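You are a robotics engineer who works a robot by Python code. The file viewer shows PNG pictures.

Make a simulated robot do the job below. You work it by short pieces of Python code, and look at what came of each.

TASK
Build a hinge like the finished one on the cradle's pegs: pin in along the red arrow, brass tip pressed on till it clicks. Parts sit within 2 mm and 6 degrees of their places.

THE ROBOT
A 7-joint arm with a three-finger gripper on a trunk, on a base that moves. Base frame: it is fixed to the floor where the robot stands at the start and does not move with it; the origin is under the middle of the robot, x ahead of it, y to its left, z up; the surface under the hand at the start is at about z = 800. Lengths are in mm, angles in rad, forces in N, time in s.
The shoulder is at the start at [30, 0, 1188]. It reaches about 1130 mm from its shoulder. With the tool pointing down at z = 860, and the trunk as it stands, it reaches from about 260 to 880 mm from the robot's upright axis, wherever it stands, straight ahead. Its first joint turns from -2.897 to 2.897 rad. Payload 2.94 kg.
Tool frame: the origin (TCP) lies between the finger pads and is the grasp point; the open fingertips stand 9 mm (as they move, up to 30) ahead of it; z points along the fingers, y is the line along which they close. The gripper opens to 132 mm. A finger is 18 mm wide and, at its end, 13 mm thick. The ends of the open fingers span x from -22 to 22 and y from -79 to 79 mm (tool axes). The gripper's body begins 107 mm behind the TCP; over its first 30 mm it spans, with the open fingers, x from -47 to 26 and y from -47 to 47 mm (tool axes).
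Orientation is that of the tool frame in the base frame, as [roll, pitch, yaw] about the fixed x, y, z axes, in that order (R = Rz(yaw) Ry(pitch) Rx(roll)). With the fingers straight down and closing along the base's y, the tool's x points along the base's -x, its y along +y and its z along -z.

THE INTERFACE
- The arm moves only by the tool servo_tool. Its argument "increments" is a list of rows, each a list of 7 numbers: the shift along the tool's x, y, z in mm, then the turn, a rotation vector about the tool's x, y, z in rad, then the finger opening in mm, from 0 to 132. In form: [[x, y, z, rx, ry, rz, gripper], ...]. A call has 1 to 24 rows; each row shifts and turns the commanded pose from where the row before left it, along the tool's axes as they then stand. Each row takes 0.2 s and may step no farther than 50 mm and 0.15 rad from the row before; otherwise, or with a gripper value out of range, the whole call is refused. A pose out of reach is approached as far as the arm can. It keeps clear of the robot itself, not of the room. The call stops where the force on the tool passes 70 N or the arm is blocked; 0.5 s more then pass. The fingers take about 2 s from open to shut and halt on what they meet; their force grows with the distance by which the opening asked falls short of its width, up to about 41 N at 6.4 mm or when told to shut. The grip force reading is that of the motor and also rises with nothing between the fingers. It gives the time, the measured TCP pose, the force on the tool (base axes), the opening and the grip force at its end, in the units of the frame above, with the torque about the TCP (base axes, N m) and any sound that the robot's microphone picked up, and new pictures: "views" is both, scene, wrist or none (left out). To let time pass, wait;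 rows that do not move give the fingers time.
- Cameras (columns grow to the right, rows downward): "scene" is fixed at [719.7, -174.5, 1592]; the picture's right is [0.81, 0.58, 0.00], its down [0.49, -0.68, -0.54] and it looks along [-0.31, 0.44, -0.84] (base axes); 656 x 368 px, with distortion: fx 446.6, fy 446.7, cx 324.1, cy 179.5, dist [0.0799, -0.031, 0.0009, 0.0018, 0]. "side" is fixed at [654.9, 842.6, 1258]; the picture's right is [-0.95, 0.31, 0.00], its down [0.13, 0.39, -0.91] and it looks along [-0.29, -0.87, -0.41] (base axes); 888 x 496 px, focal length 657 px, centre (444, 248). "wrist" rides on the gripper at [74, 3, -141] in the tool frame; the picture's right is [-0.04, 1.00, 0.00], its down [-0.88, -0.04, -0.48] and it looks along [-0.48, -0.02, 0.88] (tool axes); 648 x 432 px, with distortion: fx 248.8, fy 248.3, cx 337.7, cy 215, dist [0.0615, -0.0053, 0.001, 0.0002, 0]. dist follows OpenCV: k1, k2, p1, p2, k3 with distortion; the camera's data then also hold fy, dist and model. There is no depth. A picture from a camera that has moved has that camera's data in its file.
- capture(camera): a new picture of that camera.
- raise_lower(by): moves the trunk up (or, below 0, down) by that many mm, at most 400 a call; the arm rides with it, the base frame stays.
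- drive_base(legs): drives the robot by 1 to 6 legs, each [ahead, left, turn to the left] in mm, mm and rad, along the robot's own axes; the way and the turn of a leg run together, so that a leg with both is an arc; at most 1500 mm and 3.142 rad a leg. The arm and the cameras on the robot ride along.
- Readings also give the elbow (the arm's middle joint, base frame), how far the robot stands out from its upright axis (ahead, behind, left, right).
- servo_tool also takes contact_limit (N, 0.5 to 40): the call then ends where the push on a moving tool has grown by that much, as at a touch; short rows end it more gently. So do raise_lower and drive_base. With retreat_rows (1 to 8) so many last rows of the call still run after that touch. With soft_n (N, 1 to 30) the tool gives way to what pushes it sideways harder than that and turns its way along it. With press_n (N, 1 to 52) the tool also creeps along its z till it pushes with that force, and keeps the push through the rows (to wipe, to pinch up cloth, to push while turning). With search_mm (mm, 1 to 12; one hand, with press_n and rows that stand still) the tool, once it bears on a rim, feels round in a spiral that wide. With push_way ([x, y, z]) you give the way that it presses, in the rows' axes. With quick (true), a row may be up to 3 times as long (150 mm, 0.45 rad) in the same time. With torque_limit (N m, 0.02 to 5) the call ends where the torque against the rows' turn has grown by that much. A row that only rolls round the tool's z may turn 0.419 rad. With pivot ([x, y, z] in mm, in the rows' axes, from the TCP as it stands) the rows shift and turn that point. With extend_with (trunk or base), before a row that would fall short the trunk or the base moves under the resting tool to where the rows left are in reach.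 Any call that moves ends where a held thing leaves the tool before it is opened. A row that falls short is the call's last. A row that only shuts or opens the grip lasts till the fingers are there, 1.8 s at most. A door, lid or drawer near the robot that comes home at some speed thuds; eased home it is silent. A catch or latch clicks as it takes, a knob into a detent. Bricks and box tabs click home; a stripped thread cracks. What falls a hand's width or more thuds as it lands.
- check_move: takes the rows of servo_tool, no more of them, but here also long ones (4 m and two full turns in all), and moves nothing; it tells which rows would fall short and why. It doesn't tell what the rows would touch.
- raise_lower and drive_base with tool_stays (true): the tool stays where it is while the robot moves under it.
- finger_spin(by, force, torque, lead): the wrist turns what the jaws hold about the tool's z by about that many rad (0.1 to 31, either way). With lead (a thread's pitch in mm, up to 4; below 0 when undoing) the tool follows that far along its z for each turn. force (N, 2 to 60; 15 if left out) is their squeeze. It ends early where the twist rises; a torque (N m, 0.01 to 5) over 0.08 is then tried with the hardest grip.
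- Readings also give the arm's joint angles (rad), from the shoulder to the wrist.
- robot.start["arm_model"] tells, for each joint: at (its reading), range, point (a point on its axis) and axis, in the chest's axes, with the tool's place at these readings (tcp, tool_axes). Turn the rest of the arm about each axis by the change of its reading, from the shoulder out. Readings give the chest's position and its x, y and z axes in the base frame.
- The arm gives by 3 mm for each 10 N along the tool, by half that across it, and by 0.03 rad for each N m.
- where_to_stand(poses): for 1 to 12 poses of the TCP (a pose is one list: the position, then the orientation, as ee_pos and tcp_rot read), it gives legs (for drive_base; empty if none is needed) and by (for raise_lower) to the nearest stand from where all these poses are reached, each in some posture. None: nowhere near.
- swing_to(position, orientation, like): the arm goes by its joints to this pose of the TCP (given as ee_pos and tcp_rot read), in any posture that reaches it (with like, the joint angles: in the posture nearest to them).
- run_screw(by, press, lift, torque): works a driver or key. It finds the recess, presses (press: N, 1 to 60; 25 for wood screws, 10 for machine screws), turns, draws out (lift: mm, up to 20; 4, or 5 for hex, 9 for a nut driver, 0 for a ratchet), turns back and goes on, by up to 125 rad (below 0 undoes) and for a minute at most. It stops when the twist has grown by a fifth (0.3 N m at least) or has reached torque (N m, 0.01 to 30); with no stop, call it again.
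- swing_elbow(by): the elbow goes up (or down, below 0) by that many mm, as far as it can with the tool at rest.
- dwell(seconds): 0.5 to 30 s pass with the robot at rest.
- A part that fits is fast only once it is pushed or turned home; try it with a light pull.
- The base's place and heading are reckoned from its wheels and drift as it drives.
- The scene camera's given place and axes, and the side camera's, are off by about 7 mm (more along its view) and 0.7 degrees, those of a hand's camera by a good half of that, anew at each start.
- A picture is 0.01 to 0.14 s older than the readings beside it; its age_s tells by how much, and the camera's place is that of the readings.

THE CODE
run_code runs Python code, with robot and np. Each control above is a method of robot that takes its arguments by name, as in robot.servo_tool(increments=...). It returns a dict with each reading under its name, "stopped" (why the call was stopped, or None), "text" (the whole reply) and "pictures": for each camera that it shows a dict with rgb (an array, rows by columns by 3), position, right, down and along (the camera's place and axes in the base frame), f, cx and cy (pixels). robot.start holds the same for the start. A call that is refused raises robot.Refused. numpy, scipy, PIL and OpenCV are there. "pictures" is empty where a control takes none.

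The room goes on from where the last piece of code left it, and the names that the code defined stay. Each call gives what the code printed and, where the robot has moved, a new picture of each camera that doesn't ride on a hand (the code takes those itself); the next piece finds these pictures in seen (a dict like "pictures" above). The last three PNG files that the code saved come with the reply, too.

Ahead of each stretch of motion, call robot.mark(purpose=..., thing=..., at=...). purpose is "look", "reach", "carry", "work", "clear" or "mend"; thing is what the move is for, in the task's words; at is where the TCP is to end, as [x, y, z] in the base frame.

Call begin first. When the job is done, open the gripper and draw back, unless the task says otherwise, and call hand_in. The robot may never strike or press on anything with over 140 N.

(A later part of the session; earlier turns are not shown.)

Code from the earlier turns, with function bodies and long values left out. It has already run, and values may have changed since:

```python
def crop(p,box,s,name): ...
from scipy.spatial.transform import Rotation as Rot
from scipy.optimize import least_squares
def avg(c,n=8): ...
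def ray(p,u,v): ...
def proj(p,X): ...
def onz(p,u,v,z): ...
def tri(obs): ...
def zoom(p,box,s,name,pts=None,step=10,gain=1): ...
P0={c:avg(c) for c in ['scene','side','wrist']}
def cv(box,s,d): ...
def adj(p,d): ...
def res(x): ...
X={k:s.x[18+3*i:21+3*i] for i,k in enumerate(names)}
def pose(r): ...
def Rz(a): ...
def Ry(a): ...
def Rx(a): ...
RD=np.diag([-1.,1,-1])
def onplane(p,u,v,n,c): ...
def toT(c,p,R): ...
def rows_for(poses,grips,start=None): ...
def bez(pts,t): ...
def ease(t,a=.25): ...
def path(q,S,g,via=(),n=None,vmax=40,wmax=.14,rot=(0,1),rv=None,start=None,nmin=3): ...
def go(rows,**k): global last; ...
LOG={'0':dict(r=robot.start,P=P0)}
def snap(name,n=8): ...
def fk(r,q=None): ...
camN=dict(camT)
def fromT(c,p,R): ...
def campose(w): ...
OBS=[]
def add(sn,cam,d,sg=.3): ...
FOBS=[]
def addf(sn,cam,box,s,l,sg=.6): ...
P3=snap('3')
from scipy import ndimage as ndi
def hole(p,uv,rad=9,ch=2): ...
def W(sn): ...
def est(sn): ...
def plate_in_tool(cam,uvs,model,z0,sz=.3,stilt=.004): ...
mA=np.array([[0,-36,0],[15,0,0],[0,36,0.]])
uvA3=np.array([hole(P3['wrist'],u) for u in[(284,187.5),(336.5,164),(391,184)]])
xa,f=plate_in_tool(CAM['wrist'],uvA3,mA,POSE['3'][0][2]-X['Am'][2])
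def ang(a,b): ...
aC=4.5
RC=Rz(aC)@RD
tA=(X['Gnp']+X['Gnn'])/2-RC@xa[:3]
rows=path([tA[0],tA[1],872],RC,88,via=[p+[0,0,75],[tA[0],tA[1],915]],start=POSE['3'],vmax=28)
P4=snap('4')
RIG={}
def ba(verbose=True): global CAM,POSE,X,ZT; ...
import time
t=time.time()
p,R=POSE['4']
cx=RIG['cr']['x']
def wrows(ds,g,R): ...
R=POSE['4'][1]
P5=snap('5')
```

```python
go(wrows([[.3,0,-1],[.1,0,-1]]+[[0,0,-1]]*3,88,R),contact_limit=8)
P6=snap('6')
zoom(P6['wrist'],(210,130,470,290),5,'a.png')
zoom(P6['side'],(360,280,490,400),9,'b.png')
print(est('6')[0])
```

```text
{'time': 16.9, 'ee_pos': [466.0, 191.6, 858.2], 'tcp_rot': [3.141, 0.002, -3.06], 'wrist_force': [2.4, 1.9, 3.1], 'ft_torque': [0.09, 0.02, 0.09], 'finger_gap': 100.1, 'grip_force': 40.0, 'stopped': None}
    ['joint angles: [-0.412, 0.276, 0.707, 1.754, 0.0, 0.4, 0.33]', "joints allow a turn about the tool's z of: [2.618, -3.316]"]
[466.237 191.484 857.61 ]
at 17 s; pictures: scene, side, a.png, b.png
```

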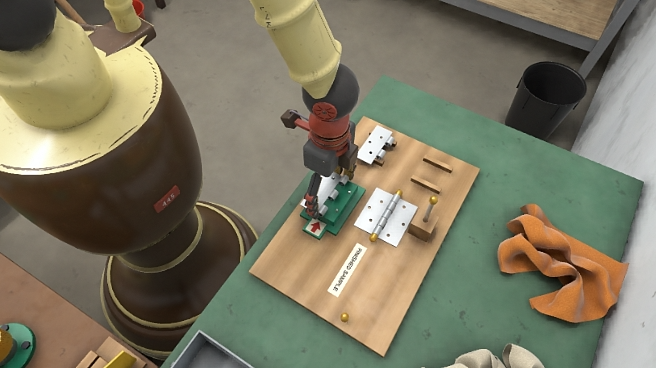

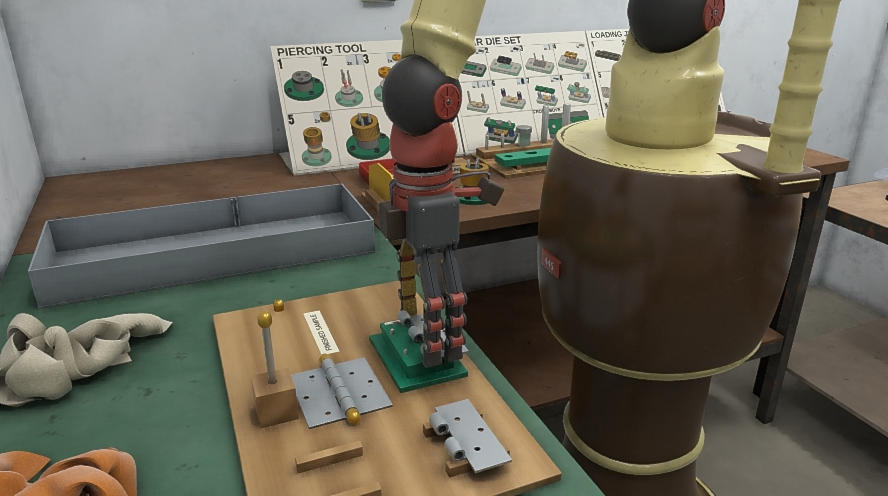

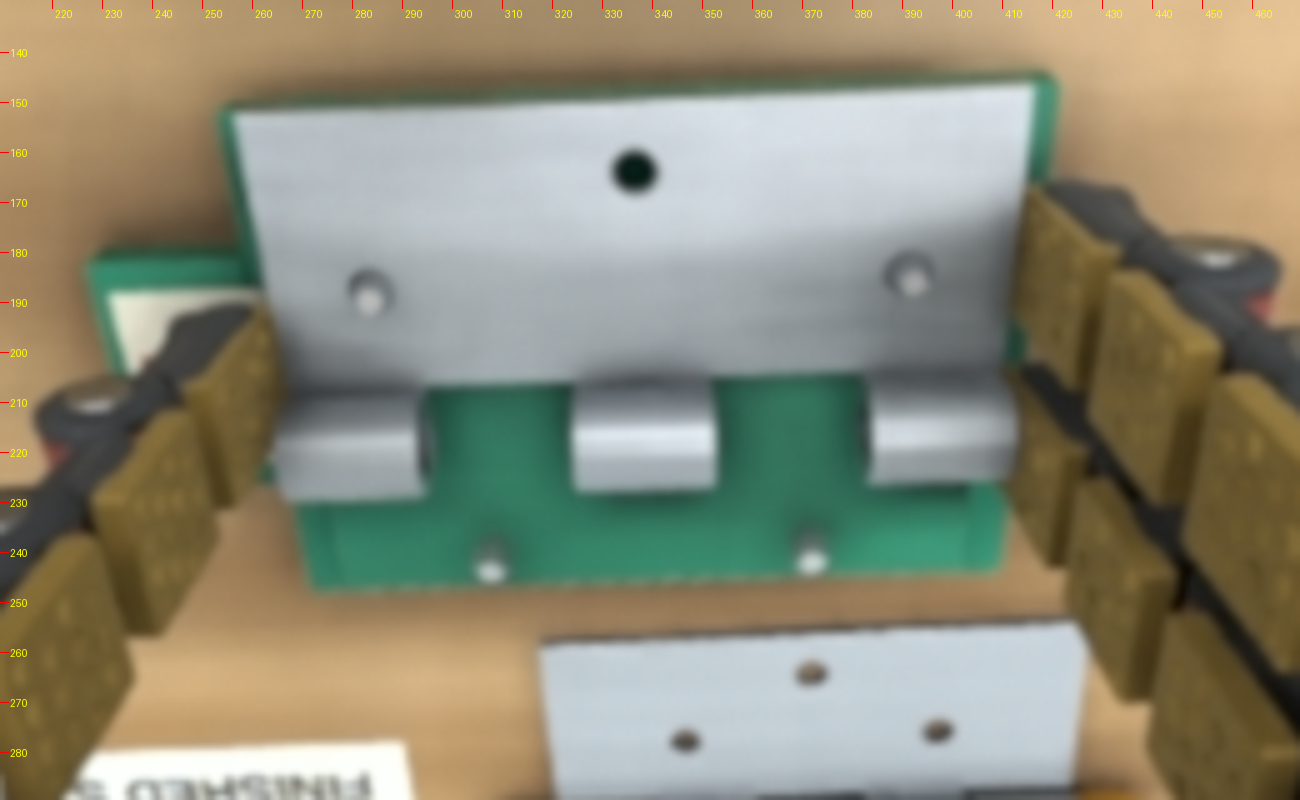

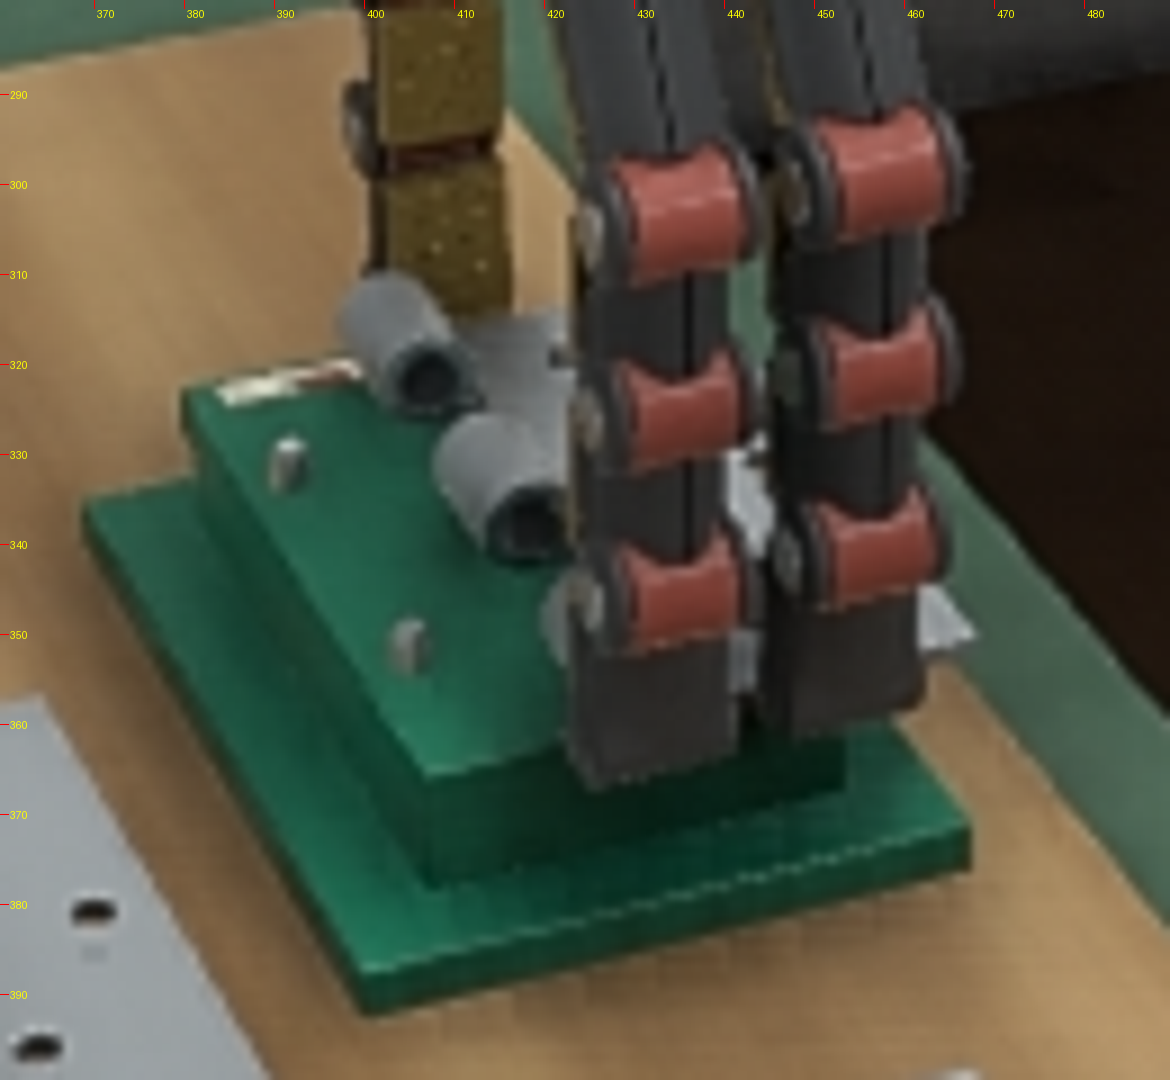

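```python
def addholes(sn,ks,rad,sg=.25,cam='wrist'):
    for k in ks:
        u0=proj(W(sn) if cam=='wrist' else CAM[cam],X[k])[0];u=hole(LOG[sn]['P'][cam],u0,rad);print(k,u-u0,end=' ');add(sn,cam,{k:u},sg)
    print()
SH=('Snn','Snm','Snp','Sfn','Sfm','Sfp')
addholes('4',('Bn','Bm','Bp'),9);addholes('6',('Bn','Bm','Bp'),9);addholes('6',SH,6)
add('6','wrist',cv((210,130),5,dict(Gfn=(491,572),Gfp=(812,563),Gnn=(369,302),Gnp=(913,283))),.4)
ba()
bx=RIG['B0']['x'];aB=np.degrees(bx[5]);gB=bx[:3]+Rz(aB)@[-32,0,0];gB[2]=840;RB=Rz(aB)@RD
robot.mark(purpose='clear',thing='three-knuckle hinge leaf',at=[466.,191.5,860.])
go([[0,0,0,0,0,0,114]])
robot.mark(purpose='reach',thing='two-knuckle hinge leaf',at=[float(v) for v in gB])
p,R=POSE['6'];p=p+[-.4,-.3,-1]
rows=path(gB,RB,114,via=[p+[0,0,45],p+[0,10,60],gB+[0,-10,70],gB+[0,0,55]],start=(p,R),vmax=30)
go(rows)
P7=snap('7')
zoom(P7['wrist'],(0,0,648,432),2.2,'a.png',step=50,pts=proj(W('7'),[X[k] for k in X if k[:2]!='T.']))
zoom(P7['side'],(400,370,540,496),8,'b.png')
```

```text
Bn [0.366 0.262] Bm [0.415 0.196] Bp [0.446 0.376] 
Bn [0.964 0.745] Bm [1.229 0.75 ] Bp [1.263 0.876] 
Snn [0.459 0.305] Snm [0.49  0.346] Snp [0.426 0.484] Sfn [0.408 0.144] Sfm [0.392 0.25 ] Sfp [0.437 0.291] 
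cost 54.77151249772233 438
[[ 2.662 -4.14   5.308 -0.046 -0.304  0.486]
 [ 1.471  0.688  2.996  0.043  0.04   0.04 ]
 [-1.232 -0.994  1.979  0.004  0.3   -0.312]
 [ 0.56  -0.018 -1.453  0.058 -0.015 -0.079]
 [ 0.306  0.454  0.121 -0.025  0.089  0.074]
 [-0.259  0.469 -1.257 -0.063 -0.047 -0.048]
 [-0.128 -0.095 -0.545 -0.055 -0.002 -0.024]
 [-1.423  1.13  -0.492 -0.009 -0.004 -0.002]
 [ 0.059 -0.358 -0.743 -0.114  0.073 -0.067]] ['0', '1', '2', '3', '4', '6'] {'0': np.float64(6.117279920198535), '1': np.float64(14.217209291119522)}
cr [477.612 192.247 842.417   0.002  -0.      4.592]
sa [578.735 229.845 813.793   0.004  -0.007   5.904]
A0 [642.508  98.948 813.815   0.016  -0.021  11.704]
B0 [494.417 358.995 825.499   0.001  -0.      4.49 ]
TA [10.749 -0.037 18.183 -0.058 -0.005  0.14 ]
('0', 'side', 'Scfn', array([-1.154,  0.056]), 0.5)
{'time': 18.5, 'ee_pos': [466.2, 192.0, 858.6], 'tcp_rot': [-3.139, -0.003, -3.059], 'wrist_force': [0.0, -0.1, -1.1], 'ft_torque': [0.0, -0.02, 0.0], 'finger_gap': 113.8, 'grip_force': 0.0, 'stopped': None}
    ['mean force: [0.28, -0.13, -0.4]', 'joint angles: [-0.412, 0.278, 0.705, 1.752, 0.0, 0.405, 0.33]', "joints allow a turn about the tool's z of: [2.618, -3.316]"]
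{'time': 21.6, 'ee_pos': [463.9, 356.1, 839.7], 'tcp_rot': [3.139, 0.0, -3.062], 'wrist_force': [-0.4, 0.5, -0.4], 'ft_torque': [0.0, 0.0, -0.01], 'finger_gap': 113.8, 'grip_force': 0.0, 'stopped': None}
    ['joint angles: [-0.686, 0.457, 0.637, 1.538, 0.009, 0.501, 0.599]', "joints allow a turn about the tool's z of: [2.269, -3.491]"]
at 22 s; pictures: scene, side, a.png, b.png
```

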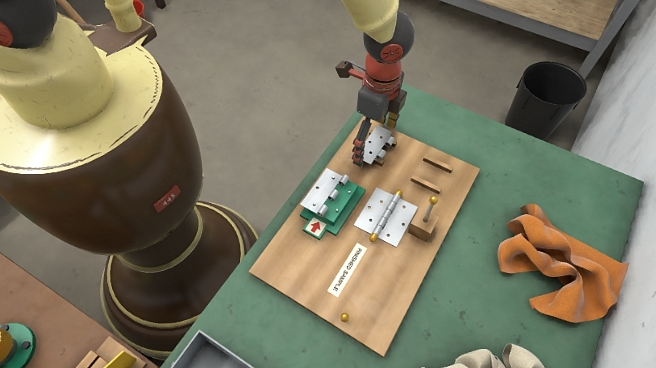

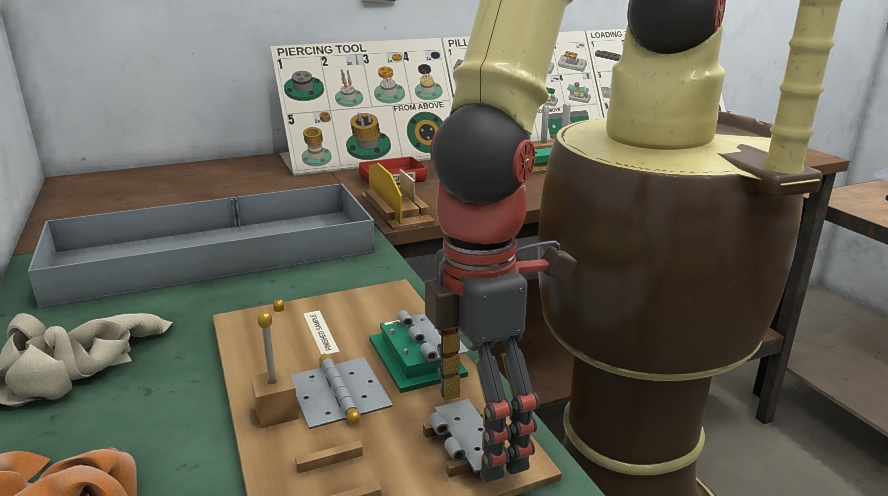

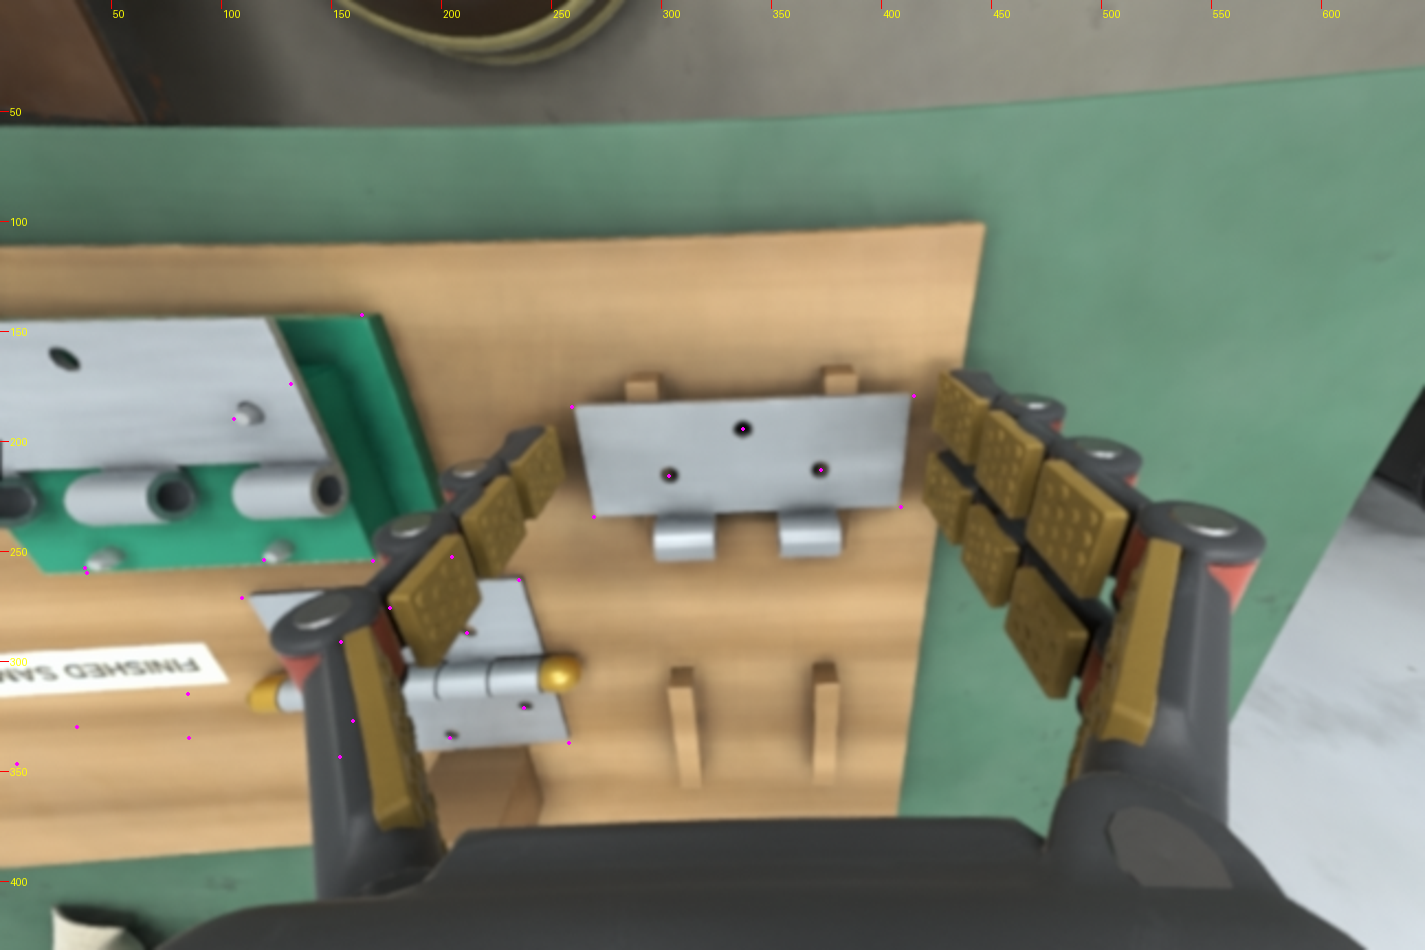

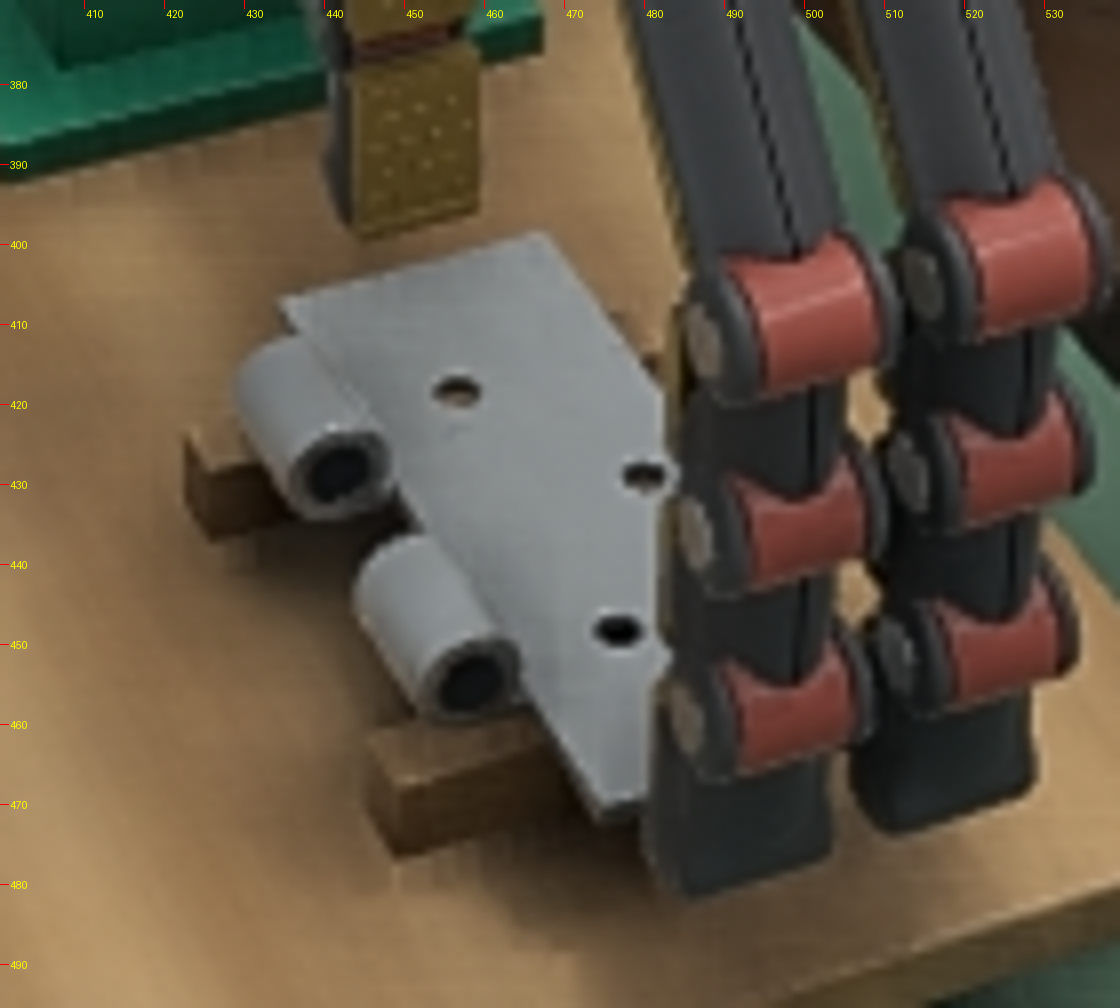

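```python
zoom(P7['wrist'],(0,130,280,350),5,'a.png',pts=proj(W('7'),[X[k] for k in X if k[:2]!='T.']))
zoom(P7['wrist'],(220,150,460,280),6,'b.png',pts=proj(W('7'),[X[k] for k in X if k[:2]!='T.']))
print(est('7')[0],Rot.from_matrix(est('7')[1]@RD.T).as_euler('xyz',degrees=True),gB)
```

```text
[463.689 356.789 839.215] [0.145 0.025 4.51 ] [462.515 356.49  840.   ]
at 22 s; pictures: a.png, b.png
```

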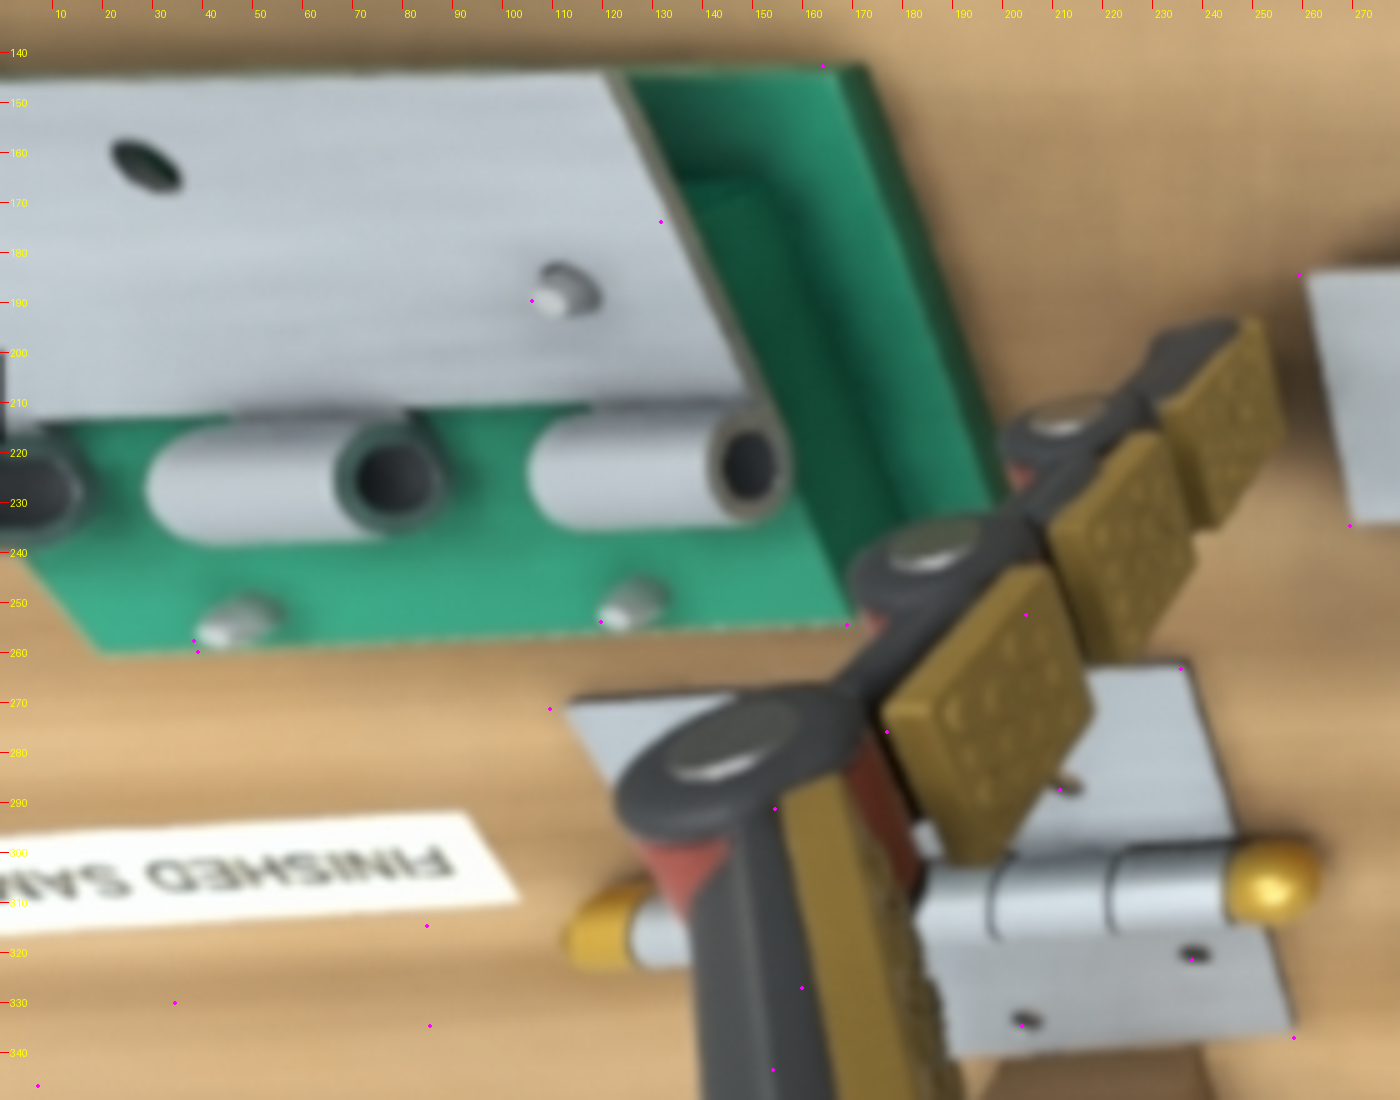

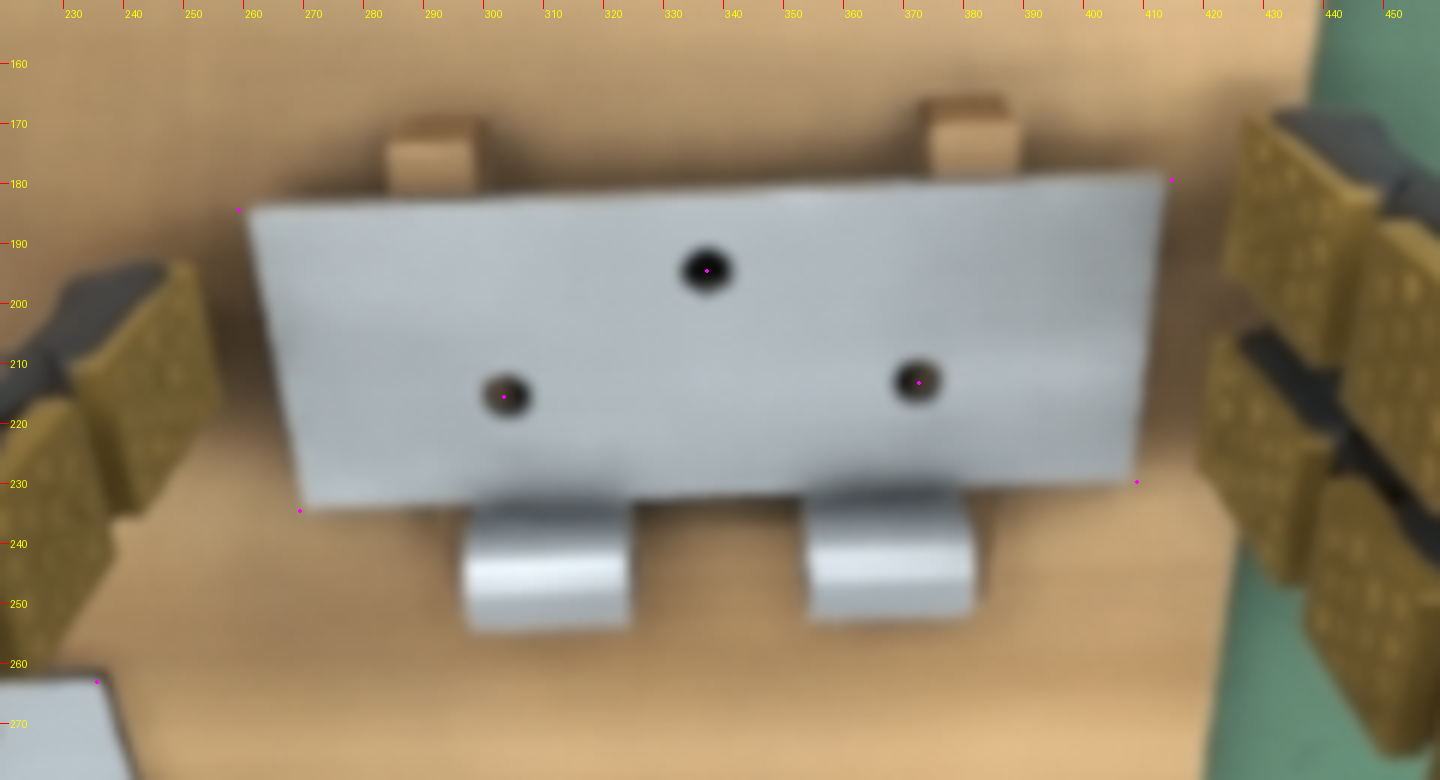

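```python
addholes('7',('Bn','Bm','Bp'),9);addholes('7',('Sfm','Sfp'),6)
add('7','wrist',cv((0,130),5,dict(Gfn=(211,633),Gfp=(613,618),Gnp=(547,303))),.5)
add('7','wrist',cv((0,130),5,dict(Dnp=(834,68),Scnn=(563,706),Scnp=(1187,665),Scfp=(1298,1032))),.7)
ba()
bx=RIG['B0']['x'];aB=np.degrees(bx[5]);gB=bx[:3]+Rz(aB)@[-32,0,14.5];RB=Rz(aB)@RD
d=gB-POSE['7'][0];print(d)
assert np.abs(d).max()<3
go(wrows([d*.5],110,POSE['7'][1])+wrows([d*.5],105,POSE['7'][1])+[[0,0,0,0,0,0,88]])
P8=snap('8')
zoom(P8['wrist'],(220,150,460,280),6,'a.png')
zoom(P8['side'],(400,370,540,496),8,'b.png')
```

```text
Bn [ 0.552 -0.166] Bm [ 0.078 -0.098] Bp [-0.318 -0.217] 
Sfm [ 1.064 -1.228] Sfp [ 0.754 -1.212] 
cost 62.084083116844226 474
[[ 2.116 -4.136  5.519 -0.062 -0.339  0.448]
 [ 1.766  0.699  2.847  0.039  0.006  0.003]
 [-1.116 -0.818  1.975  0.046  0.262 -0.27 ]
 [ 0.58   0.126 -1.668  0.089 -0.005 -0.077]
 [ 0.338  0.406  0.022 -0.025  0.092  0.07 ]
 [-0.197  0.393 -1.362 -0.061 -0.044 -0.054]
 [-0.061 -0.138 -0.68  -0.049 -0.002 -0.025]
 [-1.346  1.195 -0.694 -0.001  0.01  -0.01 ]
 [ 0.137 -0.291 -0.953 -0.106  0.086 -0.078]
 [-0.456  0.669  0.459 -0.081 -0.025 -0.055]] ['0', '1', '2', '3', '4', '6', '7'] {'0': np.float64(6.092929094144949), '1': np.float64(14.17626030684742)}
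cr [477.728 192.321 842.154   0.003   0.002   4.463]
sa [578.889 229.822 813.62   -0.005  -0.01    5.866]
A0 [642.585  98.876 813.662   0.012  -0.025  11.668]
B0 [494.646 359.062 825.249  -0.008  -0.001   4.476]
TA [10.742 -0.023 18.198 -0.051 -0.01   0.171]
('0', 'side', 'Scfn', array([-1.16 ,  0.055]), 0.5)
[-0.701 -0.204 -0.41 ]
{'time': 23.2, 'ee_pos': [463.4, 356.8, 840.5], 'tcp_rot': [3.139, -0.002, -3.062], 'wrist_force': [0.5, 0.5, 1.7], 'ft_torque': [-0.07, 0.02, 0.02], 'finger_gap': 100.1, 'grip_force': 36.7, 'stopped': None}
    ['joint angles: [-0.686, 0.459, 0.637, 1.536, 0.009, 0.503, 0.599]', "joints allow a turn about the tool's z of: [2.269, -3.491]"]
at 23 s; pictures: scene, side, a.png, b.png
```

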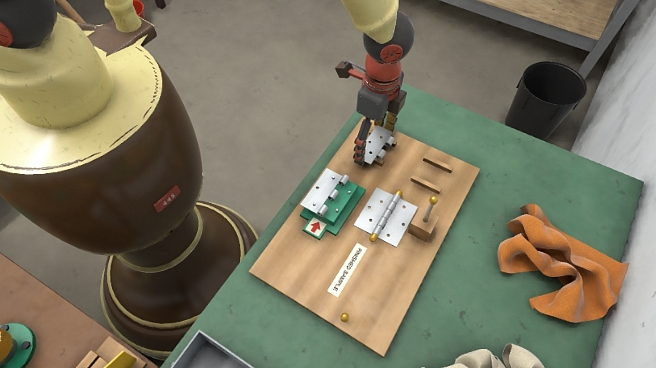

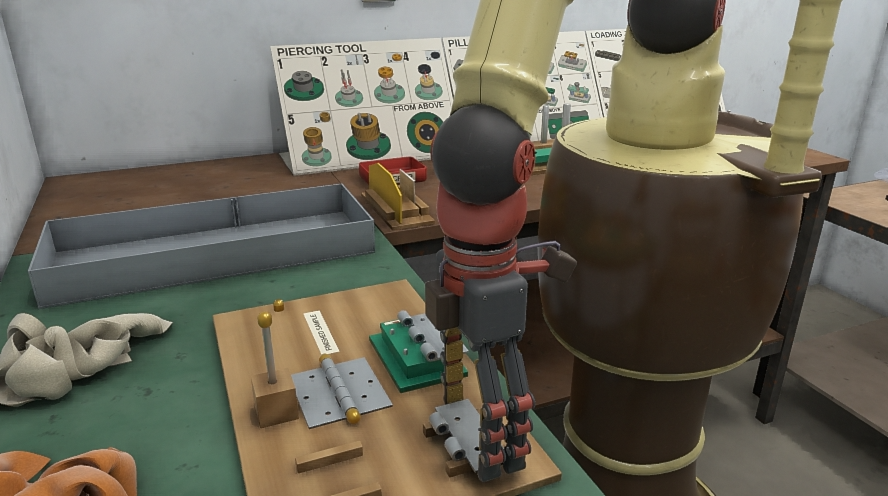

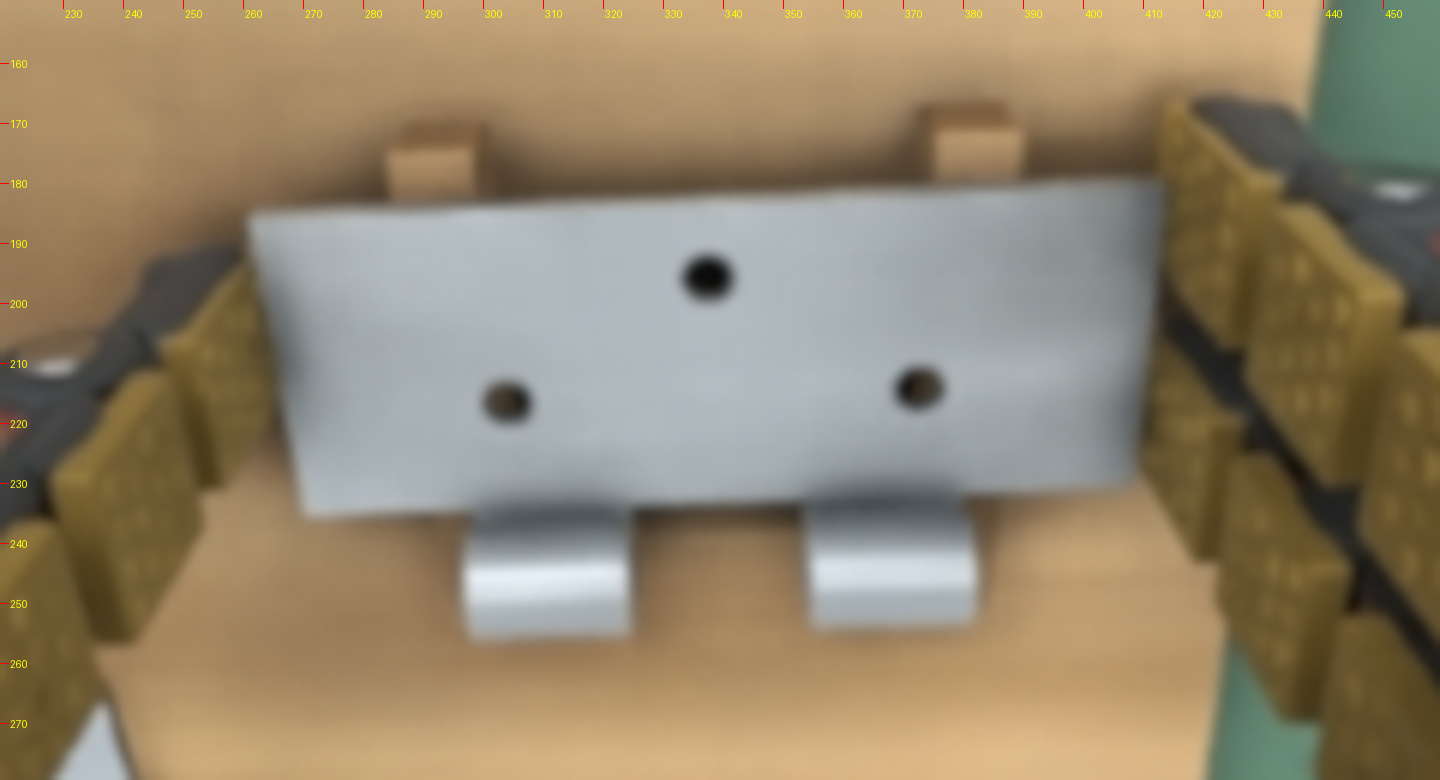

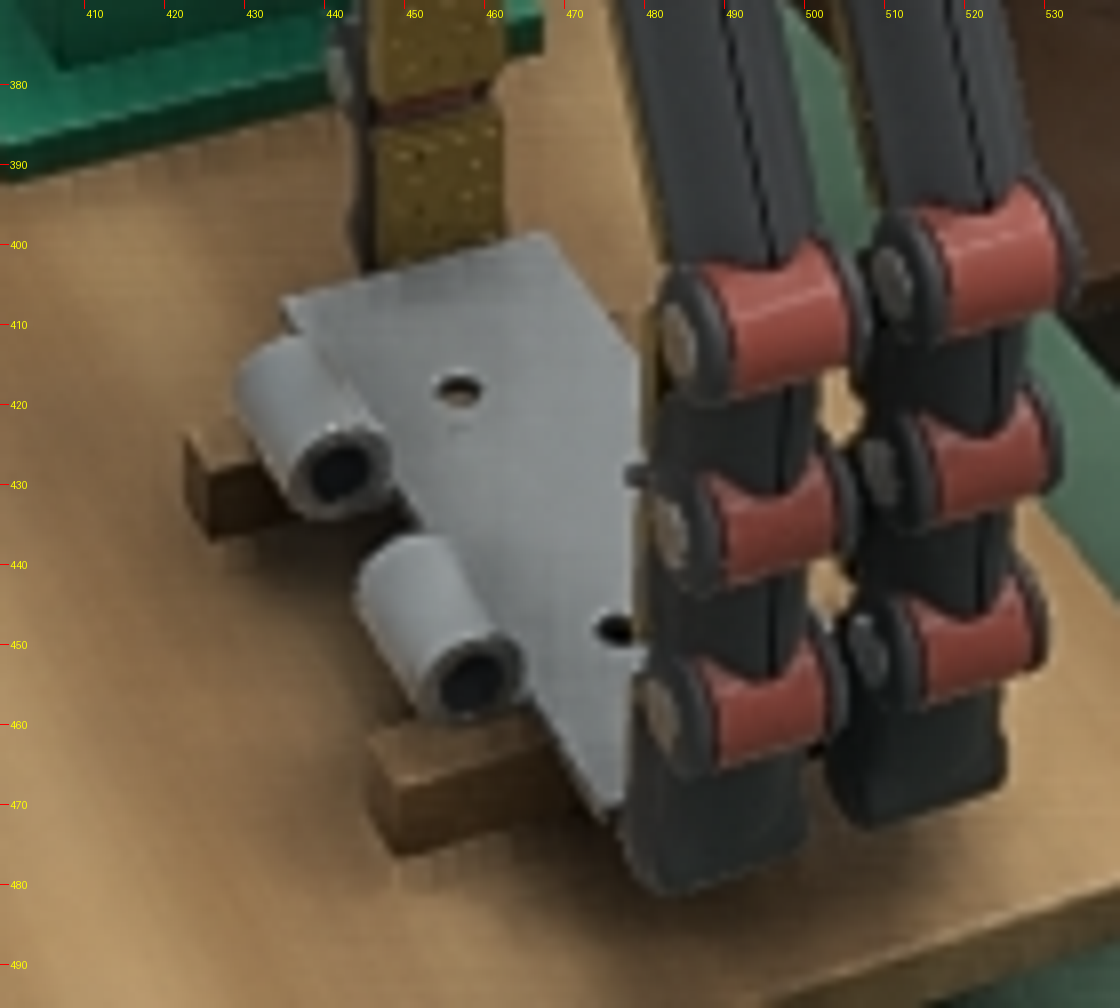

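```python
cx=RIG['cr']['x'];aC=np.degrees(cx[5]);uC=Rz(aC)[:,0];vC=Rz(aC)[:,1]
tB=cx[:3]+32*uC;tB[2]=873
p,R=gB,POSE['7'][1]
da=np.array([0,.06,.13]+[.148]*19+[.1,.04]);da*=np.pi/da.sum();A=np.cumsum(da)
ps=[(bez([p,p+[0,0,70],tB+[0,10,35],tB],ease((i+1)/24,.15)),Rz(np.degrees(A[i]))@R) for i in range(24)]
rows=rows_for(ps,[88]*24,(p,R))
print(robot.check_move(increments=rows)['text'])
robot.mark(purpose='carry',thing='two-knuckle hinge leaf',at=[float(tB[0]),float(tB[1]),853.5])
go(rows)
P9=snap('9')
zoom(P9['wrist'],(0,0,648,432),2.2,'a.png',step=50,pts=proj(W('9'),[X[k] for k in X if k[:2]!='T.']))
zoom(P9['wrist'],(220,150,460,300),6,'b.png')
zoom(P9['side'],(350,280,480,400),9,'c.png')
```

```text
every row is in reach
{'time': 28.5, 'ee_pos': [508.6, 195.1, 873.9], 'tcp_rot': [3.141, 0.001, 0.074], 'wrist_force': [0.5, -0.2, -1.2], 'ft_torque': [-0.02, -0.02, 0.01], 'finger_gap': 99.9, 'grip_force': 40.6, 'stopped': None}
    ['joint angles: [-0.386, 0.318, 0.665, 1.662, 0.0, 0.492, -2.831]', "joints allow a turn about the tool's z of: [5.76, -0.175]"]
at 29 s; pictures: scene, side, a.png, b.png, c.png
```

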